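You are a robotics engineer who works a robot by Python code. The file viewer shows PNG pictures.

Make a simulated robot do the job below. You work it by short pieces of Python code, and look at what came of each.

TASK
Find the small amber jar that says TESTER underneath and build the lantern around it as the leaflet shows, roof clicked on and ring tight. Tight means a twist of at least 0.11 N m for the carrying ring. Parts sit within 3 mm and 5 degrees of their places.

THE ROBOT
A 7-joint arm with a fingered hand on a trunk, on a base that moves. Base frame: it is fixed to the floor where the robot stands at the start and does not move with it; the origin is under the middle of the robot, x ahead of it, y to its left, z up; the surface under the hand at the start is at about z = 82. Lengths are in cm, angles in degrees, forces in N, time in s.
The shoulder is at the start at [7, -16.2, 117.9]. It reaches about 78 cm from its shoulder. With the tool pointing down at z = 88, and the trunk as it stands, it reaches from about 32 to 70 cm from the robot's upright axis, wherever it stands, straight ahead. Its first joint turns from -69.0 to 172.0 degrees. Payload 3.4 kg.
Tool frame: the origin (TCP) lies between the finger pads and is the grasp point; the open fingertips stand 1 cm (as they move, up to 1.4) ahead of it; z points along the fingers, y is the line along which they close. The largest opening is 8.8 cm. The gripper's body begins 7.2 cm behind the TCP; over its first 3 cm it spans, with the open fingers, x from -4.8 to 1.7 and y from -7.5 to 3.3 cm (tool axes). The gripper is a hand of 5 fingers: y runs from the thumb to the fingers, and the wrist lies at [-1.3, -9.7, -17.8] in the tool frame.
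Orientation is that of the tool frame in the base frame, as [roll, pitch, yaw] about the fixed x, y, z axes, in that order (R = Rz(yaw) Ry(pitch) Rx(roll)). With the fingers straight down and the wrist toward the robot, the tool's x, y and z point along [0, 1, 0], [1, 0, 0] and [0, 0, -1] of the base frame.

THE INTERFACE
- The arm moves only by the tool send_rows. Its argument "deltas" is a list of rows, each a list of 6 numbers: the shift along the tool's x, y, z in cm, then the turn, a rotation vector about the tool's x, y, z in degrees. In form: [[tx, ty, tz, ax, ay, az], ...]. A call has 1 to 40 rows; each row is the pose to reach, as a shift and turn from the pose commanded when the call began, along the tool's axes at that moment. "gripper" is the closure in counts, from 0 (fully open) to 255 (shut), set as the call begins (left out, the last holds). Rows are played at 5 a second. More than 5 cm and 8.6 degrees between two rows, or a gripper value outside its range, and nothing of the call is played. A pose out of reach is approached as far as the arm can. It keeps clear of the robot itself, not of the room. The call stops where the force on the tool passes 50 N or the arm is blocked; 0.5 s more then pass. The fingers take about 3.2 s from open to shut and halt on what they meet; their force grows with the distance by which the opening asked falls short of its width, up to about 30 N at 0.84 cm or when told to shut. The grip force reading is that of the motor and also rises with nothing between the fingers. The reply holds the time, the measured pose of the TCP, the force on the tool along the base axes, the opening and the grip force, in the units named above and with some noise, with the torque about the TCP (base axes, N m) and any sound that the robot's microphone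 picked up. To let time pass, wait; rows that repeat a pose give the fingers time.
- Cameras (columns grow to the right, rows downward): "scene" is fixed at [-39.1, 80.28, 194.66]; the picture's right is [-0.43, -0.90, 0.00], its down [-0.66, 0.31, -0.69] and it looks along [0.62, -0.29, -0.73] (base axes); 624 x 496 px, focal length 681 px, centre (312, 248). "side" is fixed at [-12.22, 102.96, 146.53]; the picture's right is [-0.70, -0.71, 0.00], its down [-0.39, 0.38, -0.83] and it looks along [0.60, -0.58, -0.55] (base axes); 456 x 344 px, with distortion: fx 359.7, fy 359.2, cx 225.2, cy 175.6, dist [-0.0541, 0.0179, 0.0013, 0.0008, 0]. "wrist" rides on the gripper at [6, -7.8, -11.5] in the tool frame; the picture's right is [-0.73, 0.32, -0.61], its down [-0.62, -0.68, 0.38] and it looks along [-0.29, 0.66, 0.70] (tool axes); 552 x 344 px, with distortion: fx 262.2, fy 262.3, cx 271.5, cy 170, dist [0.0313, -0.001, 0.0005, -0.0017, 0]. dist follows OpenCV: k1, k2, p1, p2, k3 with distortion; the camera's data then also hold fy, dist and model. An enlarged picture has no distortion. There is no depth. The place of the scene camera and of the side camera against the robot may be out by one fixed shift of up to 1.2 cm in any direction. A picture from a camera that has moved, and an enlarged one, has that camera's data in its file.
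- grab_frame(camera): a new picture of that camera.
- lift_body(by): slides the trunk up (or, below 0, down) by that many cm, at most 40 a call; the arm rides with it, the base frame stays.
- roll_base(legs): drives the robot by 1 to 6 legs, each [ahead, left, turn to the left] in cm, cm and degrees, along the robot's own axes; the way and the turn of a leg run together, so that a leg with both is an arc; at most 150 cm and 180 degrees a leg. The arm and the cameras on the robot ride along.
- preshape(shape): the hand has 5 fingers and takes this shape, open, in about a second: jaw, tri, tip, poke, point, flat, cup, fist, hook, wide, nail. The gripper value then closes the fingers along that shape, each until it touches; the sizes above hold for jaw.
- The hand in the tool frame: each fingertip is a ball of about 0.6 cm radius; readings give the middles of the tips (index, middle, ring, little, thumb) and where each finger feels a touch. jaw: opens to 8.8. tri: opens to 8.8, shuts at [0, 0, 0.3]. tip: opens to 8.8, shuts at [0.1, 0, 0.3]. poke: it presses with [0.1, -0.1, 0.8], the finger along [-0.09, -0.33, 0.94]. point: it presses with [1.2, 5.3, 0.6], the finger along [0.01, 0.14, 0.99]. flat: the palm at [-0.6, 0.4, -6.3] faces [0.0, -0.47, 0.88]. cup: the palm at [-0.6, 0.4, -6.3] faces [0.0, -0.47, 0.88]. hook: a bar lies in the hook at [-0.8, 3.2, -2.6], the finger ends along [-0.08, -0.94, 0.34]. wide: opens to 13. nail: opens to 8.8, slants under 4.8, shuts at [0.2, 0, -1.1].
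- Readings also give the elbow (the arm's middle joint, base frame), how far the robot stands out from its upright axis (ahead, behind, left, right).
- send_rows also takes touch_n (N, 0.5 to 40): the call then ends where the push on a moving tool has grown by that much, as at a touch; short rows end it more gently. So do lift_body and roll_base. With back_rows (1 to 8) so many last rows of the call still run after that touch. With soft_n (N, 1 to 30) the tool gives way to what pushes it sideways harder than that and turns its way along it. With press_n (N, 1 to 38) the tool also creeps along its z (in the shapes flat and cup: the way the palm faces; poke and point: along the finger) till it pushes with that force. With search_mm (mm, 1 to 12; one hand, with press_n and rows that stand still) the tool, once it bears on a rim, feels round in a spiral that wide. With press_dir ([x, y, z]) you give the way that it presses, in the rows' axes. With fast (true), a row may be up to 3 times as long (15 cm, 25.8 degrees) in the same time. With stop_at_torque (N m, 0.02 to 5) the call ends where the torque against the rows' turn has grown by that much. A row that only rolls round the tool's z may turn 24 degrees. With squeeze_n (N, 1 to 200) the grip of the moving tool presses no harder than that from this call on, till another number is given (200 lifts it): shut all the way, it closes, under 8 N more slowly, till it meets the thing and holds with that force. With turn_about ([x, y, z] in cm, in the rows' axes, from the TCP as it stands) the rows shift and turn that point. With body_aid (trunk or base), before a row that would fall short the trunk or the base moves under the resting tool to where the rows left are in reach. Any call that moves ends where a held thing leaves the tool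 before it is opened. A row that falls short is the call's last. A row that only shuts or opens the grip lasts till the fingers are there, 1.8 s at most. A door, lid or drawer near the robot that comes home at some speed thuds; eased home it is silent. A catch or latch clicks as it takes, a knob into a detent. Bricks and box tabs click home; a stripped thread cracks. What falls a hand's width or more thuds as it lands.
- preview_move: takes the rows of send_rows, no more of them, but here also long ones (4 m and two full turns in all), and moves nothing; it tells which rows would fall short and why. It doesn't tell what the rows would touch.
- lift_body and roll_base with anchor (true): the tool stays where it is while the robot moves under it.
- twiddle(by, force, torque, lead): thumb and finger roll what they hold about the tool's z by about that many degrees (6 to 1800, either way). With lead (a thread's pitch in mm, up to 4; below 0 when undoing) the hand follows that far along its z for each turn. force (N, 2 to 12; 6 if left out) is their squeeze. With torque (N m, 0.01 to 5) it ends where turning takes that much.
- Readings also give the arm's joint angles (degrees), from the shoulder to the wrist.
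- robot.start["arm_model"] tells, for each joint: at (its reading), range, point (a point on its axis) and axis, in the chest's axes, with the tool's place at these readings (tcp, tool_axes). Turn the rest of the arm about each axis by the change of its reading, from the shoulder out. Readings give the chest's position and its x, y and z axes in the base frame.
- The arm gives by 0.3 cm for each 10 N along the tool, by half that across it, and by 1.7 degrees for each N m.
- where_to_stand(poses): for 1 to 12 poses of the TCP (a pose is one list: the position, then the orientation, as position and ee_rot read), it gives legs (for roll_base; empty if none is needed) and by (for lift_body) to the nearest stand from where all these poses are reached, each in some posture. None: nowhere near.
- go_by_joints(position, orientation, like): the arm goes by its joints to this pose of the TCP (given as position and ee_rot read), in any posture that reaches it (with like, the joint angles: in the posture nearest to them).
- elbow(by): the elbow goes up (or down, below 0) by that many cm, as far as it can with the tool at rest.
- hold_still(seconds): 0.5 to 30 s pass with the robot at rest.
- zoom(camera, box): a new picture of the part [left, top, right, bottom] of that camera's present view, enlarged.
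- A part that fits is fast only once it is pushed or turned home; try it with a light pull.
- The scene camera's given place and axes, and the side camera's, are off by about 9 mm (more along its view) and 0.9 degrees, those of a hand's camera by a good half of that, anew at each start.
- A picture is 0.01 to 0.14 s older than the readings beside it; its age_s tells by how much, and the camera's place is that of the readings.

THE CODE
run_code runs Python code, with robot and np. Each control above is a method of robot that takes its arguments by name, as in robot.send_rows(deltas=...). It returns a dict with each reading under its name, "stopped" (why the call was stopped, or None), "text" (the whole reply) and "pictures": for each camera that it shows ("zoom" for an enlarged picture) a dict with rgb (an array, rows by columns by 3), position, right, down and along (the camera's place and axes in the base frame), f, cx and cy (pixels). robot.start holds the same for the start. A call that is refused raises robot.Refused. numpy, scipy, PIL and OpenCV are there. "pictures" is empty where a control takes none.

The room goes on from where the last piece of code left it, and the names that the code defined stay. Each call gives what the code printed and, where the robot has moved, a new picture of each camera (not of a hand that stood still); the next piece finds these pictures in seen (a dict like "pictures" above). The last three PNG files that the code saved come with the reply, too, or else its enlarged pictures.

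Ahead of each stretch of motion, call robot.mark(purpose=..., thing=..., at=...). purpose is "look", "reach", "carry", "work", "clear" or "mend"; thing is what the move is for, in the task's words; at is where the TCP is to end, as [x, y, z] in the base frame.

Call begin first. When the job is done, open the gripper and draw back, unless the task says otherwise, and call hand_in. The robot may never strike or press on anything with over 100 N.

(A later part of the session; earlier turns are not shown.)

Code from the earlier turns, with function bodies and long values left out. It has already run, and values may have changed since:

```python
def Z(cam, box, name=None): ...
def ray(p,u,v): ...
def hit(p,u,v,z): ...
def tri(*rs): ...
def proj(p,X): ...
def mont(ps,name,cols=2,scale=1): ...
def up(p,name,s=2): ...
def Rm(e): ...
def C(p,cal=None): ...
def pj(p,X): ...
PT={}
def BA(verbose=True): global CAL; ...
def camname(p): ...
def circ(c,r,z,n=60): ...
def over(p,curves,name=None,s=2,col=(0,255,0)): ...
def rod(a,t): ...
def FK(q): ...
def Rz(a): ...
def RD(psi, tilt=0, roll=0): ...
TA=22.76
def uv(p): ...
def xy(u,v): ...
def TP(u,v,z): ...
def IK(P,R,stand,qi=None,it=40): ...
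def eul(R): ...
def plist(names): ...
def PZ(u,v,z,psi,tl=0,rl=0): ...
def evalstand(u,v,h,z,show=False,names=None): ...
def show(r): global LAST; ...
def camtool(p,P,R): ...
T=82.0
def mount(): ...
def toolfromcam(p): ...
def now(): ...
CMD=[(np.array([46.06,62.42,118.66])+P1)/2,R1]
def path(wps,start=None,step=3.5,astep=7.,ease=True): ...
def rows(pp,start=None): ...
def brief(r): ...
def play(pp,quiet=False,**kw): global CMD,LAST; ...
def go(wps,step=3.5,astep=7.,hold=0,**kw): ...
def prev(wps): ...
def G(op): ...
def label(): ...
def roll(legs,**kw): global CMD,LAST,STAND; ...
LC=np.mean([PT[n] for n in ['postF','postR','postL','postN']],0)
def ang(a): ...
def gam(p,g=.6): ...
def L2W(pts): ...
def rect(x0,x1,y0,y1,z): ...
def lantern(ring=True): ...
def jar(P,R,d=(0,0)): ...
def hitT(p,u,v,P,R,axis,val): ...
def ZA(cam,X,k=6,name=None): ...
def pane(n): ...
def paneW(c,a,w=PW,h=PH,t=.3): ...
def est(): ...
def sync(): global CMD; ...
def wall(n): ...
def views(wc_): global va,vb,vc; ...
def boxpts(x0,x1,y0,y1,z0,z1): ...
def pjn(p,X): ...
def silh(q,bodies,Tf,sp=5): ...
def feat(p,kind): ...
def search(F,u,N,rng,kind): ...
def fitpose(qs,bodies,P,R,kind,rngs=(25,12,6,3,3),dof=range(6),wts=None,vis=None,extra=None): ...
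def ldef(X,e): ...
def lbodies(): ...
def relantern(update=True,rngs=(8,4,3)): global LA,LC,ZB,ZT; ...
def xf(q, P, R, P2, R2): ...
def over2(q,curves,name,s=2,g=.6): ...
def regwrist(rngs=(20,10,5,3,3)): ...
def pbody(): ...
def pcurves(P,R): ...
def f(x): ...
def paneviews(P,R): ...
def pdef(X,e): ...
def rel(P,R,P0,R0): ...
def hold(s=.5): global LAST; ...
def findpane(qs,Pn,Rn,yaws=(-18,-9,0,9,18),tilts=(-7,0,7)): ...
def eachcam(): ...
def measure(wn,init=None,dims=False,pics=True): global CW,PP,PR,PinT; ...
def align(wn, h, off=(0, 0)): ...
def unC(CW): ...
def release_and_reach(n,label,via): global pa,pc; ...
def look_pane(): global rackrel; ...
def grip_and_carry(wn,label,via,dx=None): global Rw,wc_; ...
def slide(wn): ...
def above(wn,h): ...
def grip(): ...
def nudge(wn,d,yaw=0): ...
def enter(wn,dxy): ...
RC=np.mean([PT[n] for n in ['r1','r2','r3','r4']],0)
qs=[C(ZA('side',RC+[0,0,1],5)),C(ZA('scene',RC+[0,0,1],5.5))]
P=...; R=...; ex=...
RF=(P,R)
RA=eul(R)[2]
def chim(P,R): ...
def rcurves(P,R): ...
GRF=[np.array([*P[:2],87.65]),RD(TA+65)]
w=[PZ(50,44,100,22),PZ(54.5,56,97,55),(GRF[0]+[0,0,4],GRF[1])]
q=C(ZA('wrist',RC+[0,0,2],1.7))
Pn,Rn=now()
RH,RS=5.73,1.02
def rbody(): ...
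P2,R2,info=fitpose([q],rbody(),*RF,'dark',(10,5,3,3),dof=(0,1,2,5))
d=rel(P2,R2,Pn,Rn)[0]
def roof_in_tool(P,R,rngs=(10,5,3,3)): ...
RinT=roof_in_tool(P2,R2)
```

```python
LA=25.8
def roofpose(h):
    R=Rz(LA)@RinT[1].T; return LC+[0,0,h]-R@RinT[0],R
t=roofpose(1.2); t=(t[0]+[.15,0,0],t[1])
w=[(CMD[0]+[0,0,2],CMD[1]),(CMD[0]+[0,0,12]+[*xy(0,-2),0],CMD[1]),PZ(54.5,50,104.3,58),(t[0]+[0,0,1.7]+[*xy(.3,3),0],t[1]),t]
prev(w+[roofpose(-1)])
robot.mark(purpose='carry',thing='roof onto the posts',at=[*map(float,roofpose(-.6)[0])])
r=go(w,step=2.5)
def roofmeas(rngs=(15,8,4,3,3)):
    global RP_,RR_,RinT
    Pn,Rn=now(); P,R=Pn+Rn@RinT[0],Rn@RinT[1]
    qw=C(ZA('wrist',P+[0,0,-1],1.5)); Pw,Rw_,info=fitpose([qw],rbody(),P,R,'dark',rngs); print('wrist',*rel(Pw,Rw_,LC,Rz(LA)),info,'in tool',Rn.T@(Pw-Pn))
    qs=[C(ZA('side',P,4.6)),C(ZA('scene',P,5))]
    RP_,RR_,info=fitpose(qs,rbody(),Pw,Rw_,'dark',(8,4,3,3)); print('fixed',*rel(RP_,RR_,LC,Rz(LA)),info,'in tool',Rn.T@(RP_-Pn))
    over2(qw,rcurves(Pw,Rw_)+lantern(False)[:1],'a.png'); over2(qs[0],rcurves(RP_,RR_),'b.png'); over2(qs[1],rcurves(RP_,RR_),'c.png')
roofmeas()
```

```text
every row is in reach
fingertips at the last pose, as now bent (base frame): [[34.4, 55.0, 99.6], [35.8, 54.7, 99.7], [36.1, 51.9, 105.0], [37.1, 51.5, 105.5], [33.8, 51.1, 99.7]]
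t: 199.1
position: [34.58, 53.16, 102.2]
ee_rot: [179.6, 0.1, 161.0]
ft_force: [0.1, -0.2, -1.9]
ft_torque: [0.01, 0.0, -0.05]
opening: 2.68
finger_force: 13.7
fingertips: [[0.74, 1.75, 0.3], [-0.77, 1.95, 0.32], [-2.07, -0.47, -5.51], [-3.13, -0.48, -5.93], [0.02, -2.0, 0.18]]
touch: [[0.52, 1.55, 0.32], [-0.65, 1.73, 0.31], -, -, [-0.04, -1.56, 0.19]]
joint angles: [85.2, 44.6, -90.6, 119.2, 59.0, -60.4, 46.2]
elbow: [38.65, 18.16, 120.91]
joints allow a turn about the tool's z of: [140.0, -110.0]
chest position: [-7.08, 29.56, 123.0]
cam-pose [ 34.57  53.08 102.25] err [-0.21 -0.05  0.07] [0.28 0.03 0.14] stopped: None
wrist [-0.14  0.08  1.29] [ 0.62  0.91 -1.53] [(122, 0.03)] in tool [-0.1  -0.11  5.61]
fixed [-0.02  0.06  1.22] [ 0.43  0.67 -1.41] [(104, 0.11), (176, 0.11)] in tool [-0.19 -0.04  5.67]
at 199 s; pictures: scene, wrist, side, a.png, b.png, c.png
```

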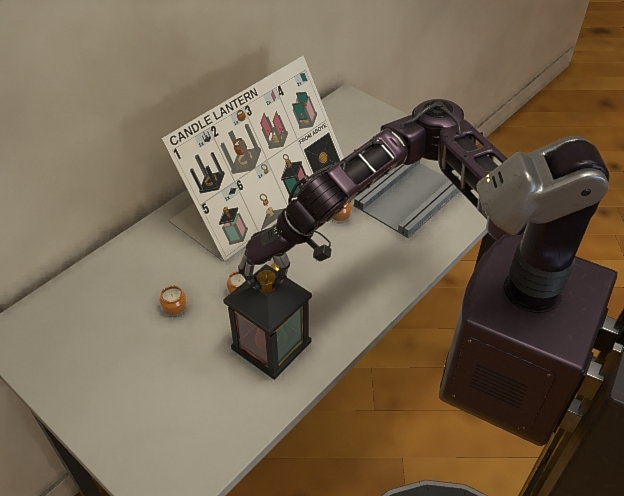

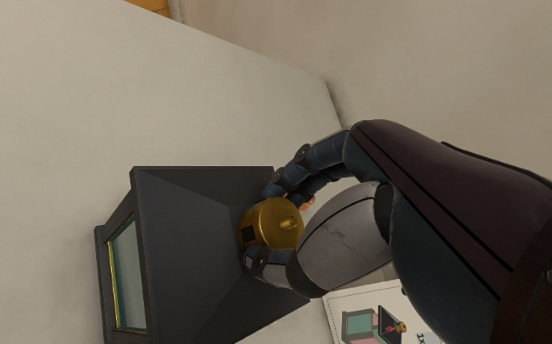

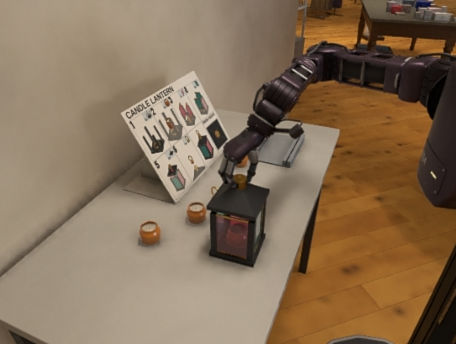

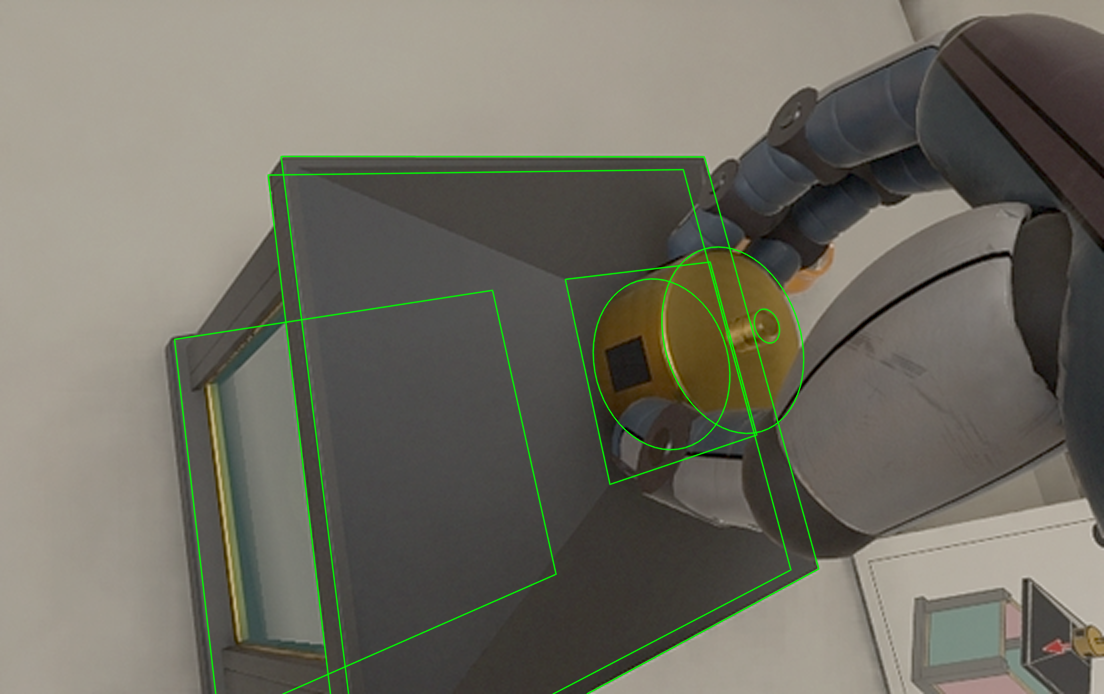

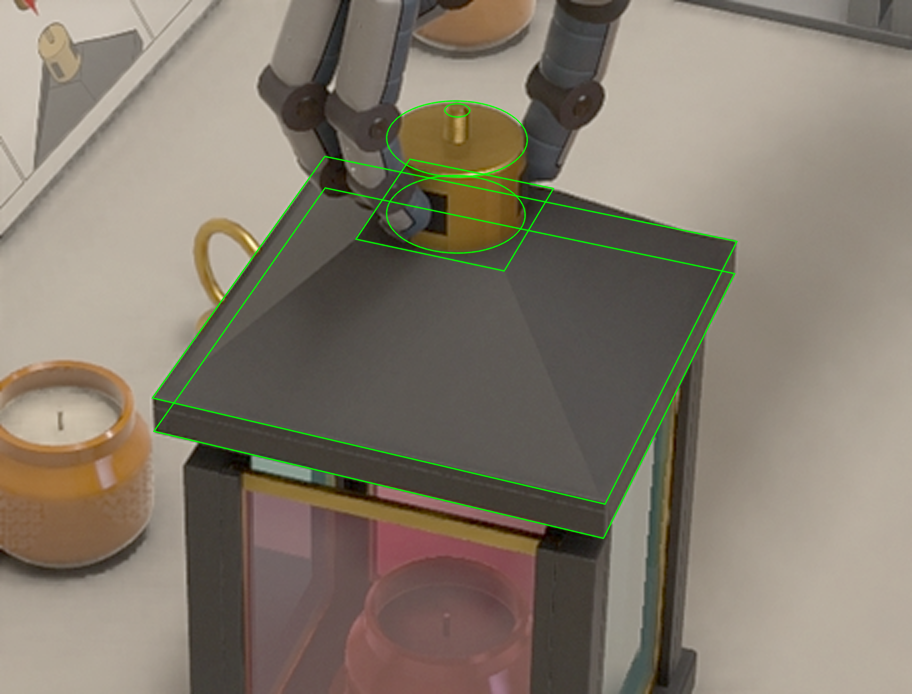

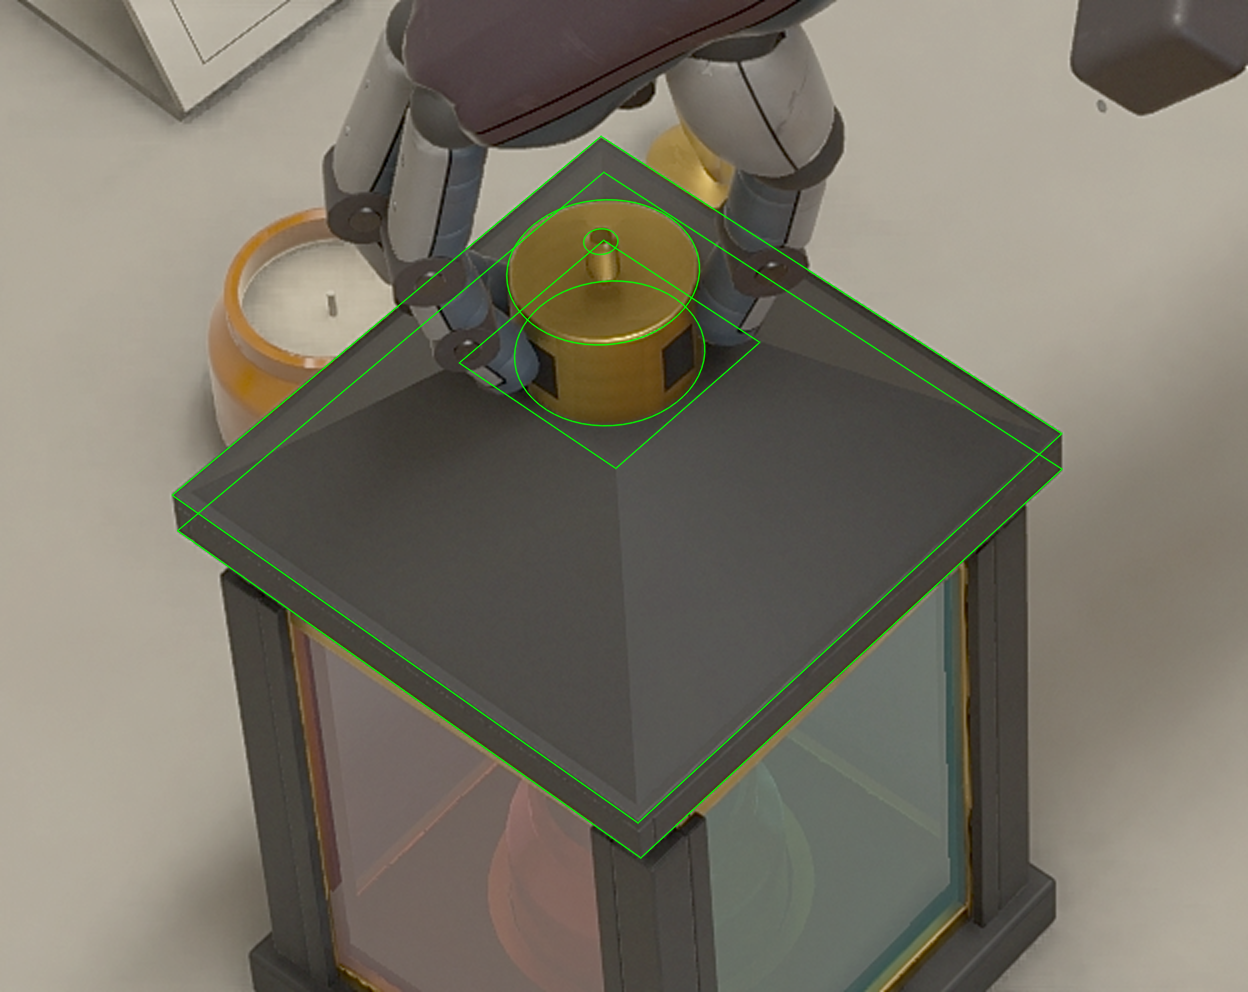

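```python
def ralign(h,off=(-.03,.04)):
    Pn,Rn=now(); D=Rz(LA)@RR_.T; Pt=D@(Pn-RP_)+LC+Rz(LA)@[*off,h]
    return CMD[0]+CMD[1]@(Rn.T@(Pt-Pn)),CMD[1]@(Rn.T@D@Rn)
go([ralign(.25)],step=.5,astep=2,quiet=True); roofmeas()
```

```text
cam-pose [ 34.45  53.18 101.19] err [-0.25  0.06 -0.  ] [ 0.11  0.25 -0.02] stopped: None
wrist [-0.14  0.19  0.23] [0.91 0.47 2.07] [(125, 0.04)] in tool [-0.11 -0.08  5.62]
fixed [-0.08  0.13  0.29] [0.61 0.41 2.11] [(100, 0.15), (148, 0.12)] in tool [-0.19 -0.08  5.56]
at 200 s; pictures: scene, wrist, side, a.png, b.png, c.png
```

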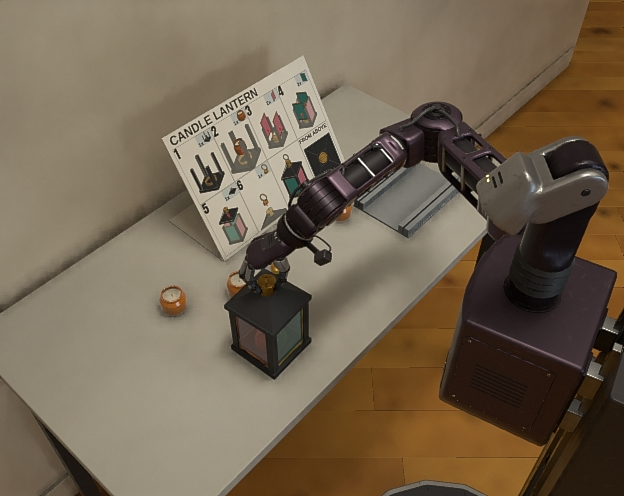

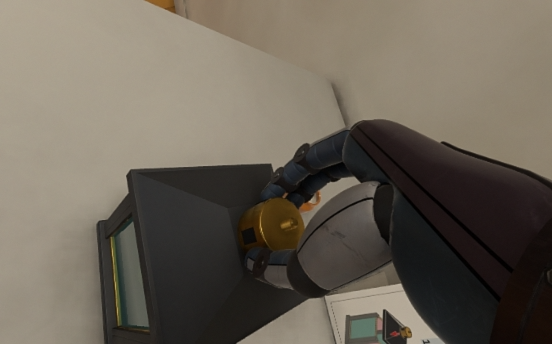

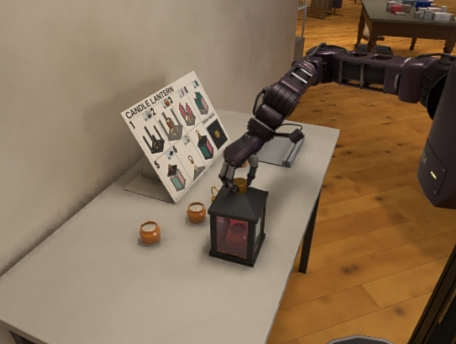

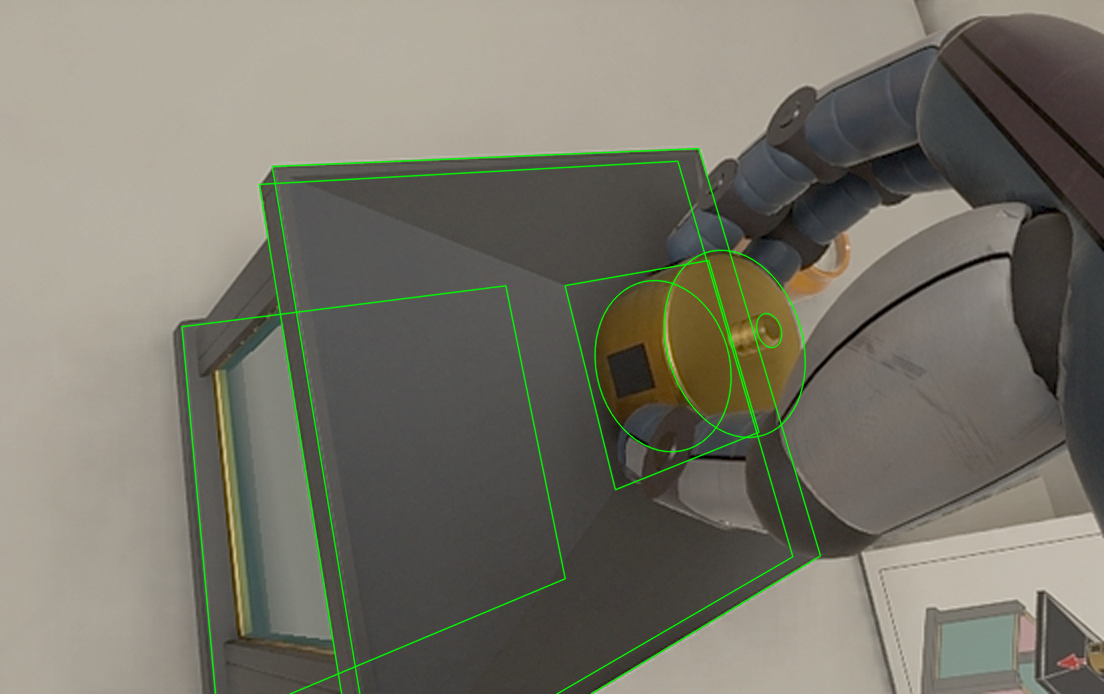

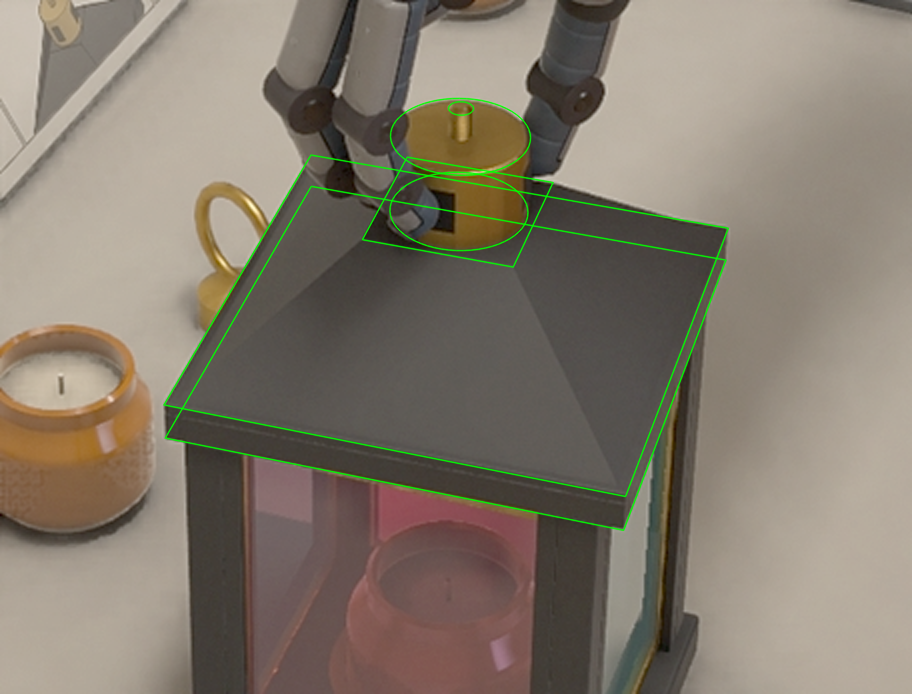

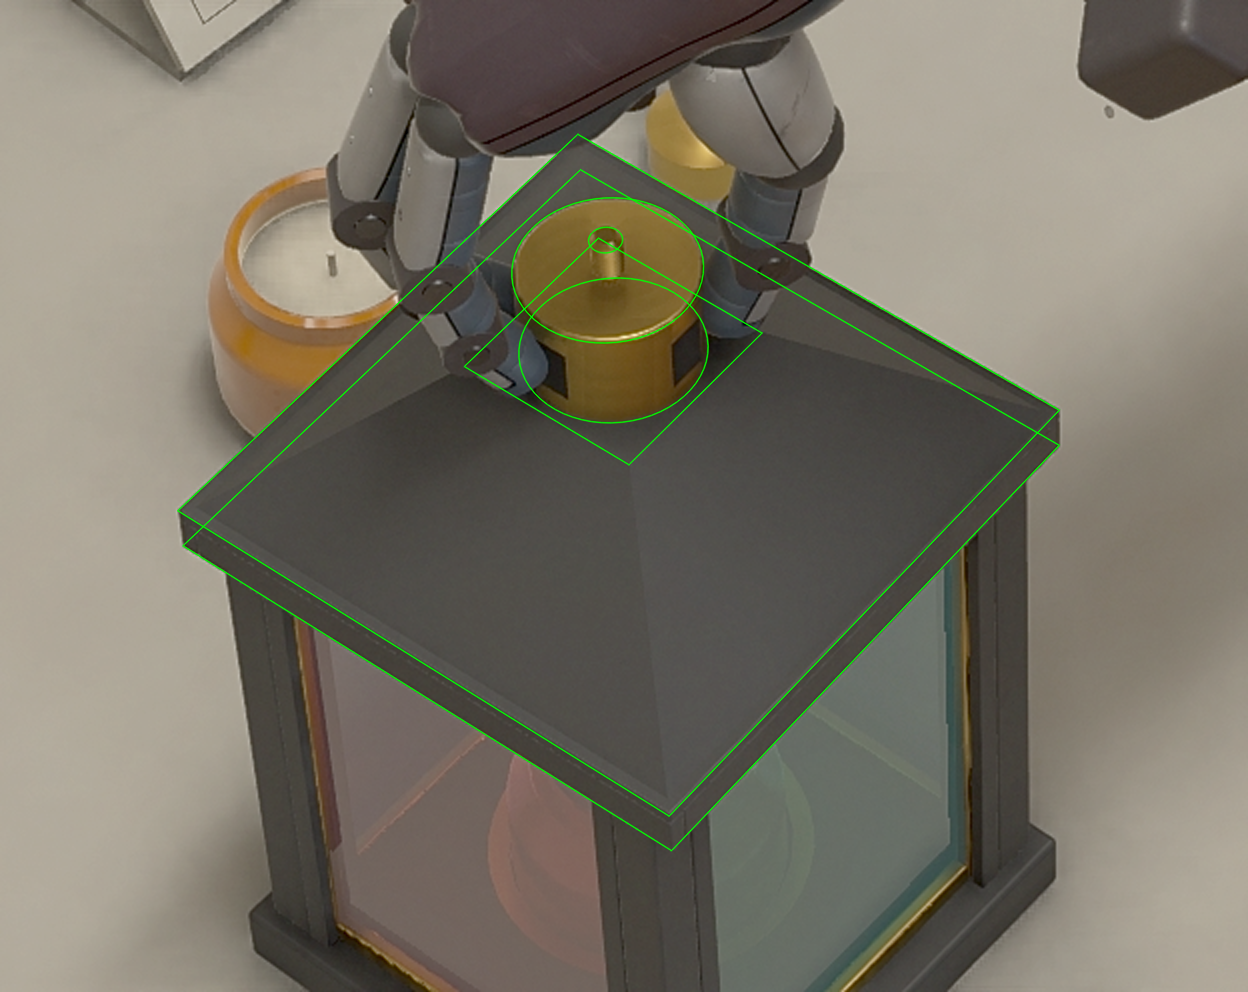

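```python
t_=ralign(.25)
go([t_],step=.5,astep=.5,quiet=False,gripper=255,squeeze_n=7); roofmeas()
```

```text
t: 201.4
position: [34.58, 53.07, 101.22]
ee_rot: [179.9, 1.5, 160.1]
ft_force: [0.4, -0.1, -1.8]
ft_torque: [0.0, 0.02, -0.02]
opening: 2.76
finger_force: 7.7
fingertips: [[0.8, 1.93, 0.35], [-0.77, 1.95, 0.32], [-2.07, -0.47, -5.51], [-3.13, -0.48, -5.93], [0.01, -2.1, 0.27]]
touch: [[0.53, 1.48, 0.43], [-0.71, 1.58, 0.34], -, -, [0.01, -1.58, 0.13]]
joint angles: [84.0, 43.9, -91.2, 119.8, 55.6, -61.7, 48.2]
elbow: [38.59, 18.47, 120.2]
joints allow a turn about the tool's z of: [140.0, -120.0]
chest position: [-7.08, 29.54, 123.0]
cam-pose [ 34.6   53.03 101.18] err [-0.13 -0.08  0.02] [0.13 0.24 0.09] stopped: None
wrist [-0.07 -0.09  0.19] [-0.06  0.25 -1.28] [(120, 0.04)] in tool [-0.09 -0.11  5.64]
fixed [-0.08 -0.06  0.17] [-0.47 -0.04 -1.1 ] [(106, 0.26), (162, 0.15)] in tool [-0.07 -0.1   5.66]
at 201 s; pictures: scene, wrist, side, a.png, b.png, c.png
```

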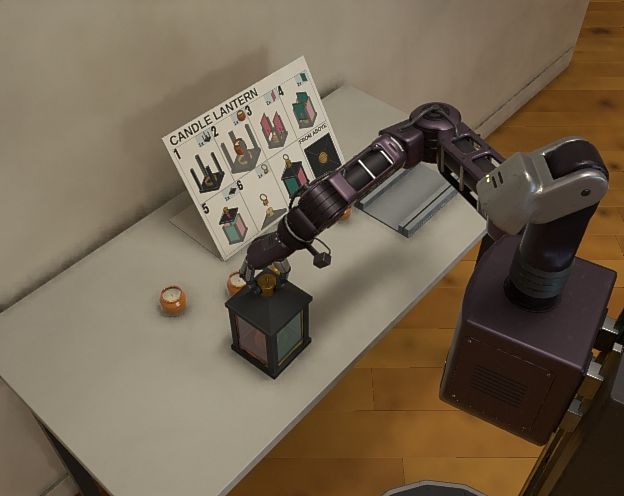

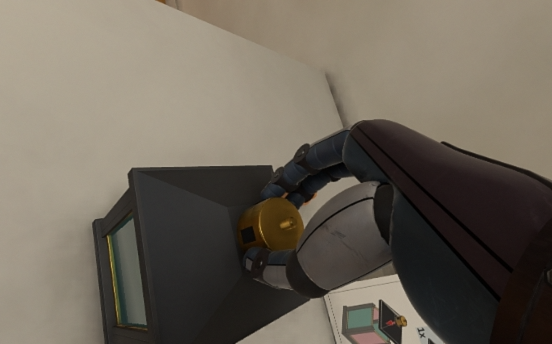

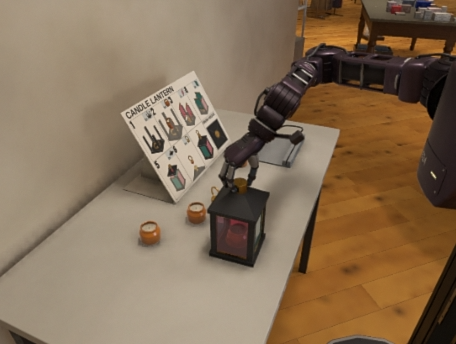

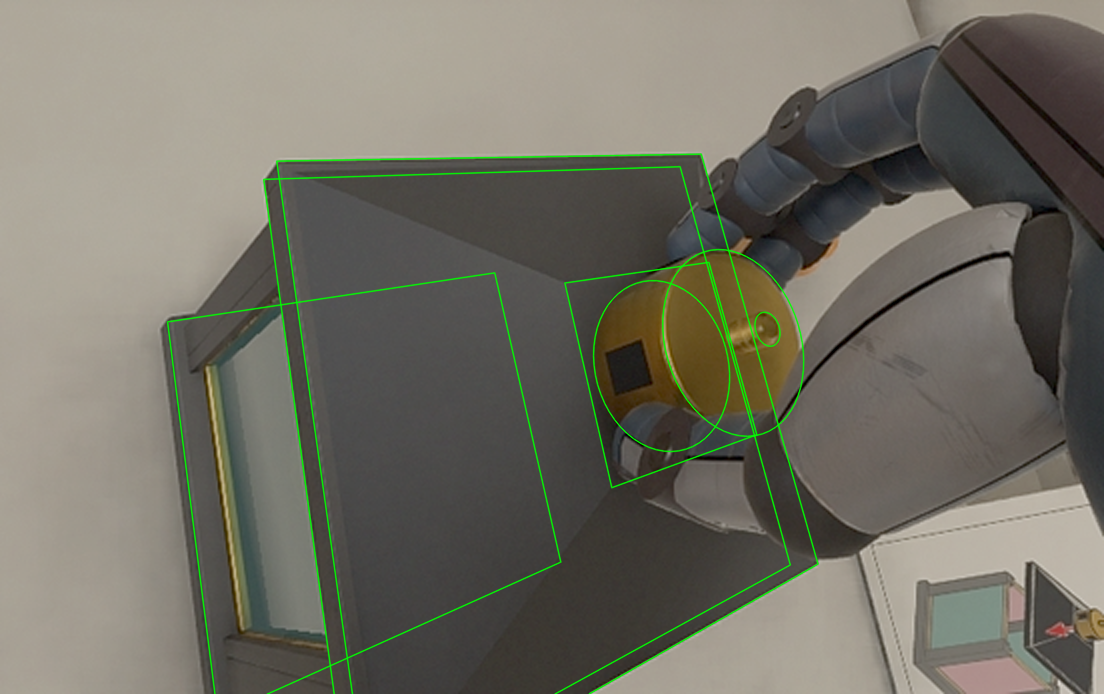

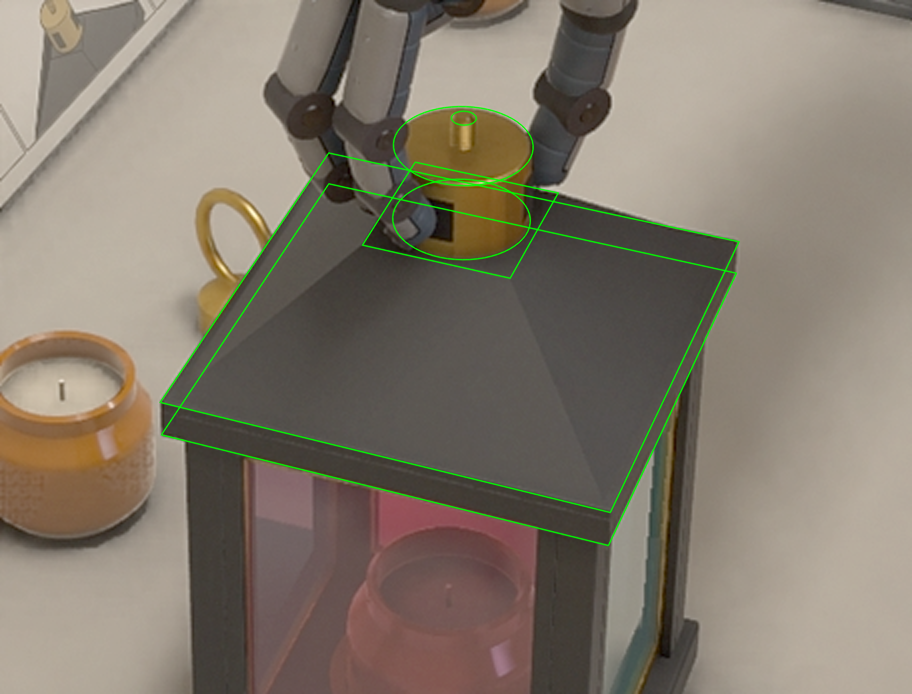

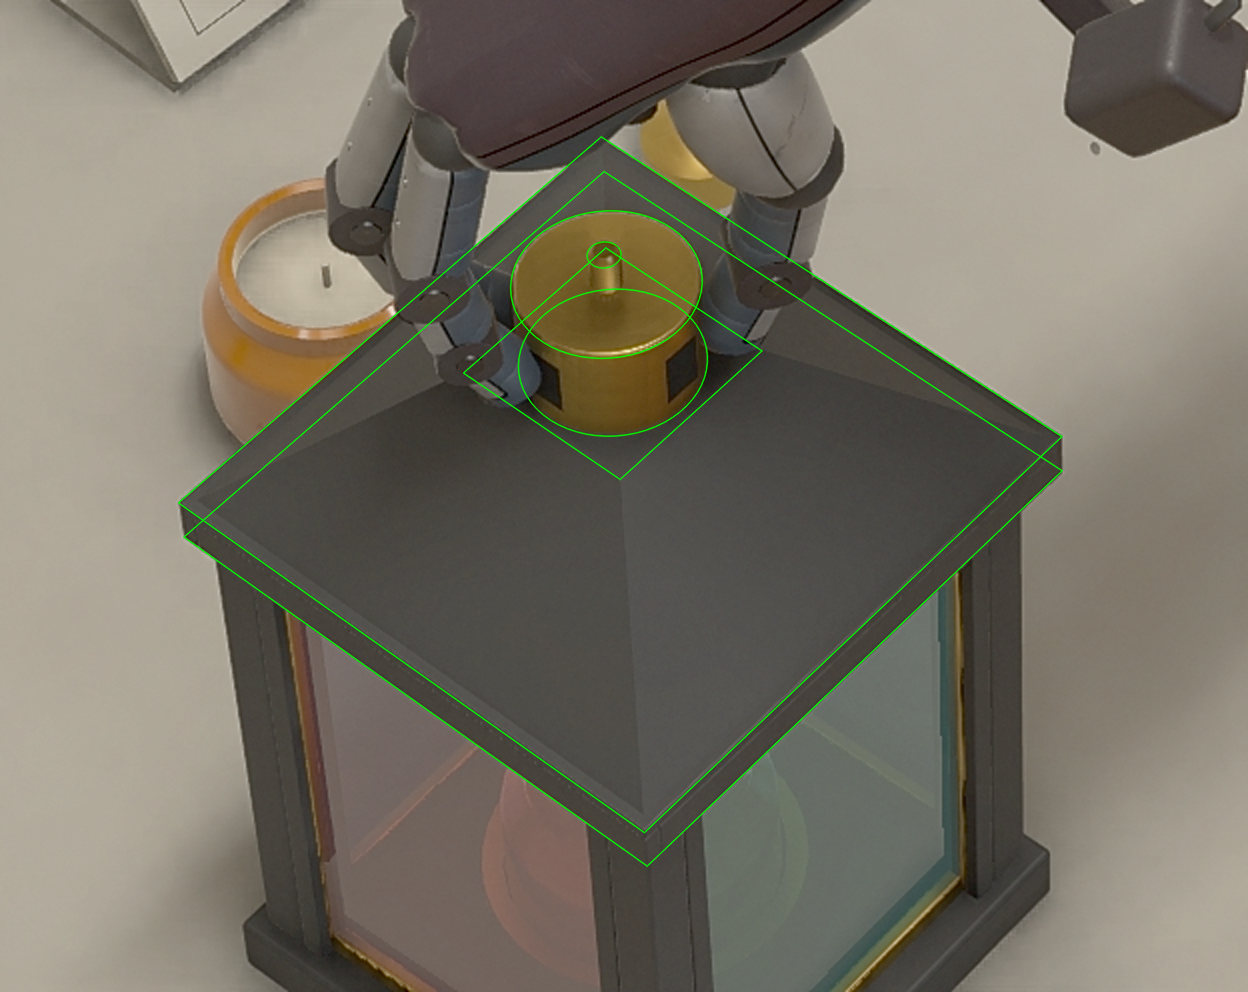

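```python
P,R=CMD; dP=Rz(LA)@[.05,.1,0]; R2=Rz(1.2)@R
pp=[(P+dP+[0,0,-z],R2) for z in (0,.08,.2,.35,.5,.7,.9,1.1)]
r=play(pp,touch_n=3.5); roofmeas()
```

```text
t: 203.8
position: [34.61, 53.01, 100.2]
ee_rot: [180.0, 1.6, 161.3]
ft_force: [0.5, 0.4, -0.8]
ft_torque: [0.02, -0.01, 0.01]
opening: 2.83
finger_force: 7.0
fingertips: [[0.77, 1.84, 0.27], [-0.77, 1.95, 0.32], [-2.07, -0.47, -5.51], [-3.13, -0.48, -5.93], [0.01, -2.1, 0.27]]
touch: [[0.52, 1.45, 0.21], [-0.65, 1.61, 0.26], -, -, [0.04, -1.73, 0.12]]
joint angles: [82.8, 43.7, -91.5, 119.0, 55.0, -60.3, 46.9]
elbow: [38.29, 18.46, 119.92]
joints allow a turn about the tool's z of: [140.0, -120.0]
chest position: [-7.09, 29.53, 123.0]
heard: snap
stopped in row 8: the force on the tool changed by as much as was asked; the commanded pose now lies on the row's line, as far along as the tool got
cam-pose [ 34.61  53.07 100.3 ] err [-0.13 -0.15  0.25] [ 0.12  0.05 -0.05] stopped: stopped in row 8: the force on the tool changed by as much as was asked; the commanded pose now lies on the row's line, as far along as the tool got
wrist [-0.05 -0.07 -0.68] [ 0.04 -0.03 -0.59] [(120, 0.04)] in tool [-0.08 -0.13  5.63]
fixed [-0.04  0.08 -0.64] [-0.3  -0.18 -0.46] [(103, 0.13), (156, 0.15)] in tool [ 0.02 -0.02  5.59]
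at 204 s; pictures: scene, wrist, side, a.png, b.png, c.png
```

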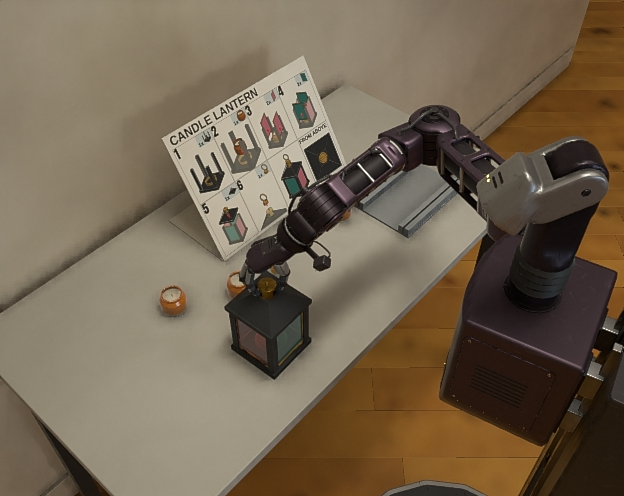

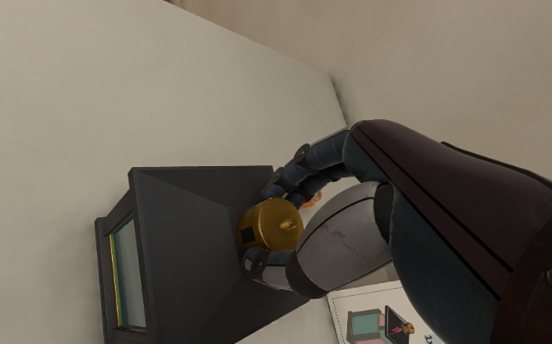

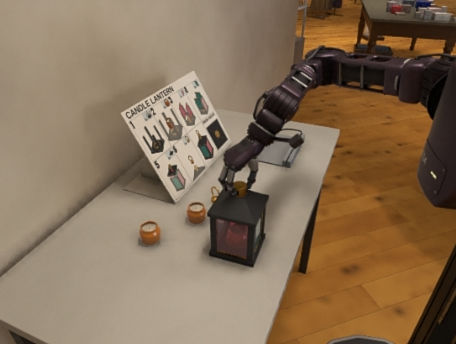

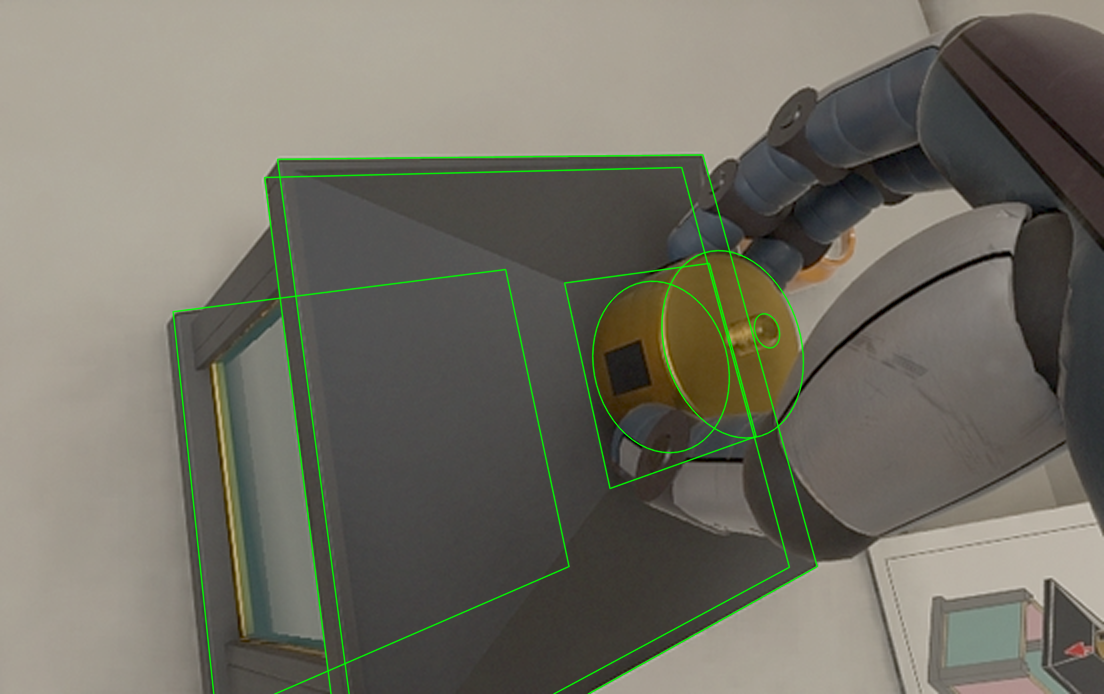

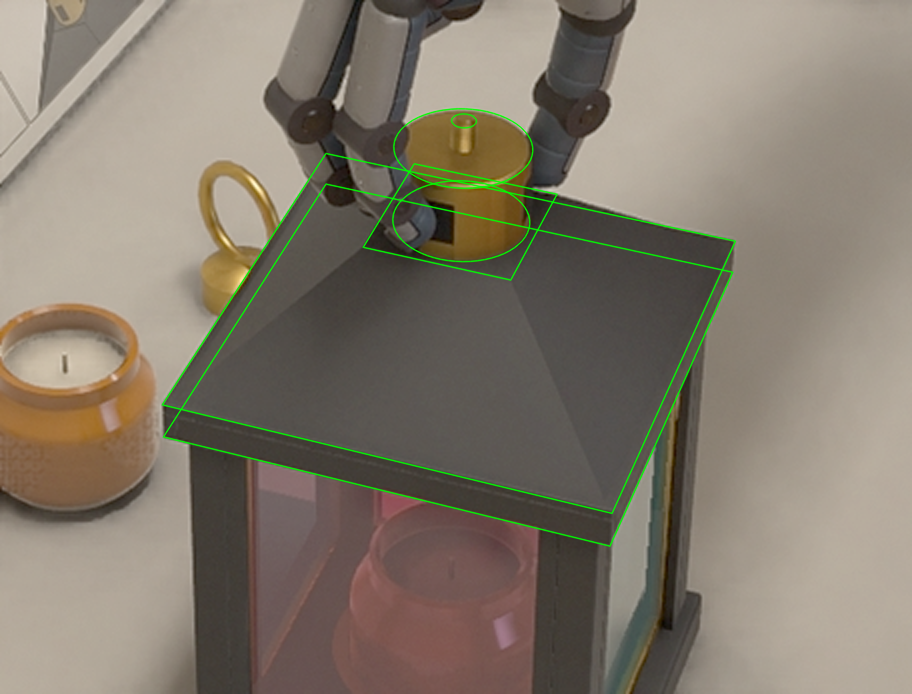

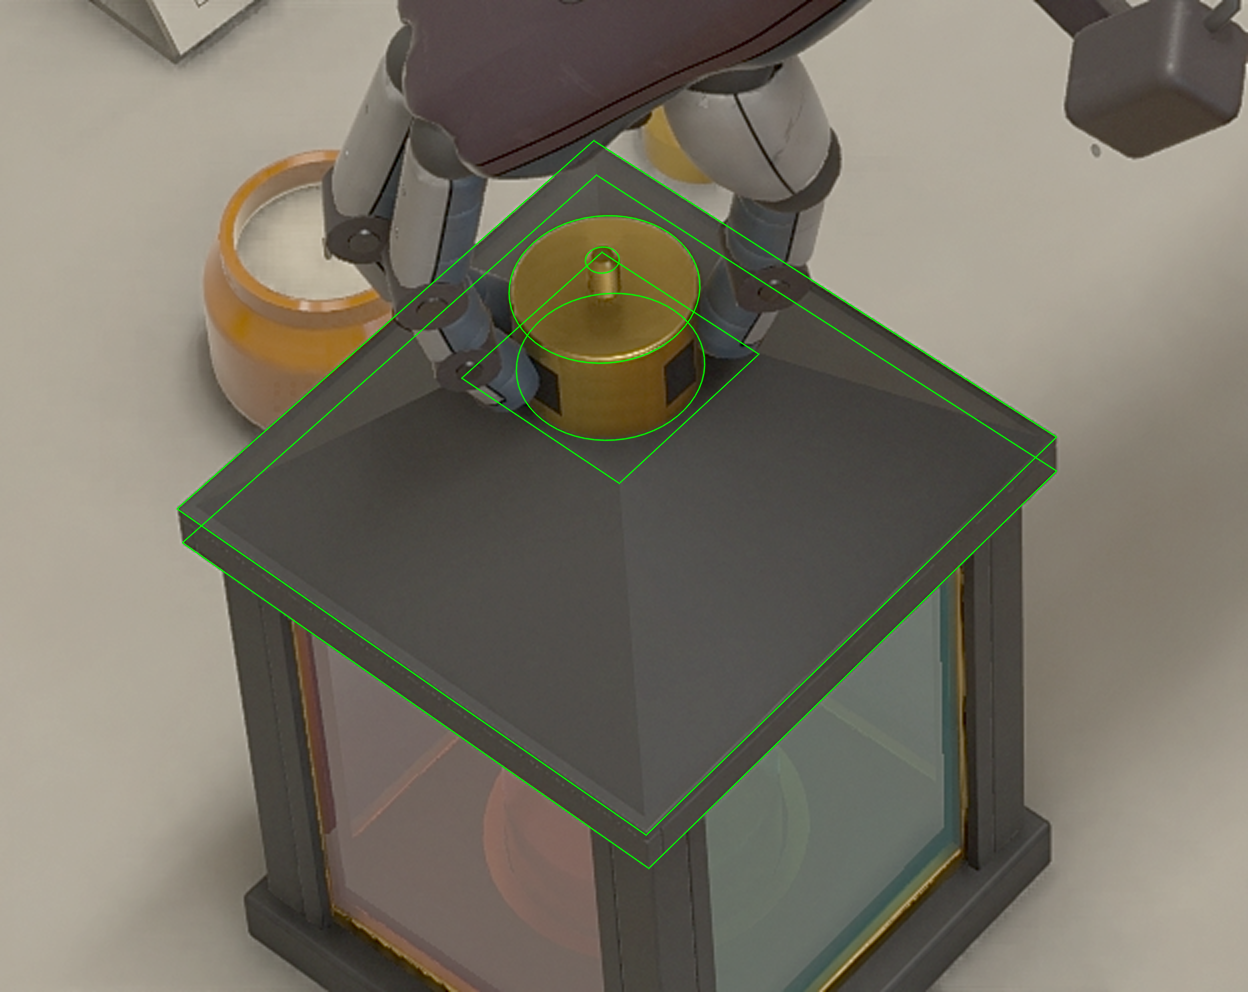

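```python
robot.mark(purpose='work',thing='roof: press home and try with a light pull',at=[*map(float,CMD[0])])
r=play([tuple(CMD)]*6,gripper=255,squeeze_n=14,press_n=12); roofmeas()
P,R=CMD
r=robot.send_rows(deltas=[[0,0,-z,0,0,0] for z in (.15,.3,.42,.5,.56,.6,.6,.6)]); LAST=r; brief(r); sync(); roofmeas()
```

```text
t: 205.1
position: [34.47, 53.09, 100.16]
ee_rot: [179.6, 1.7, 161.3]
ft_force: [0.0, -1.0, 11.4]
mean force: [-0.66, -0.84, 7.88]
ft_torque: [-0.06, -0.01, -0.08]
opening: 2.79
finger_force: 14.5
fingertips: [[0.73, 1.69, 0.31], [-0.8, 1.92, 0.27], [-2.07, -0.47, -5.51], [-3.13, -0.48, -5.93], [-0.01, -2.0, 0.13]]
touch: [[0.57, 1.47, 0.35], [-0.72, 1.57, 0.25], -, -, [0.02, -1.73, 0.16]]
joint angles: [82.3, 43.7, -91.5, 118.8, 54.1, -60.0, 47.0]
elbow: [38.62, 18.34, 119.64]
joints allow a turn about the tool's z of: [140.0, -120.0]
chest position: [-7.26, 29.41, 123.1]
cam-pose [ 34.44  53.08 100.04] err [-0.17  0.02 -0.26] [ 0.4  -0.11 -0.02] stopped: None
wrist [-0.17  0.01 -0.75] [ 0.18  0.03 -0.57] [(122, 0.04)] in tool [-0.11 -0.16  5.44]
fixed [-0.05  0.09 -0.63] [-0.27 -0.17 -0.46] [(96, 0.15), (157, 0.14)] in tool [-0.14 -0.02  5.32]
t: 206.8
position: [34.49, 53.18, 100.23]
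ee_rot: [179.9, 1.5, 161.3]
ft_force: [-0.2, 0.0, 1.6]
mean force: [-0.65, -0.24, 1.59]
ft_torque: [0.01, 0.01, 0.01]
opening: 2.71
finger_force: 14.3
fingertips: [[0.65, 1.83, 0.29], [-0.7, 2.08, 0.32], [-2.07, -0.47, -5.51], [-3.13, -0.48, -5.93], [-0.01, -2.0, 0.13]]
touch: [[0.5, 1.53, 0.36], [-0.68, 1.61, 0.34], -, -, [-0.07, -1.74, 0.08]]
joint angles: [82.5, 43.7, -91.4, 119.0, 54.7, -60.4, 46.9]
elbow: [38.3, 18.36, 119.79]
joints allow a turn about the tool's z of: [140.0, -120.0]
chest position: [-7.1, 29.41, 123.22]
wrist [-0.05 -0.04 -0.66] [ 0.09  0.01 -0.54] [(123, 0.04)] in tool [-0.11 -0.12  5.54]
fixed [-0.04  0.08 -0.64] [-0.3  -0.19 -0.46] [(97, 0.12), (157, 0.15)] in tool [-0.03 -0.03  5.52]
at 207 s; pictures: scene, wrist, side, a.png, b.png, c.png
```

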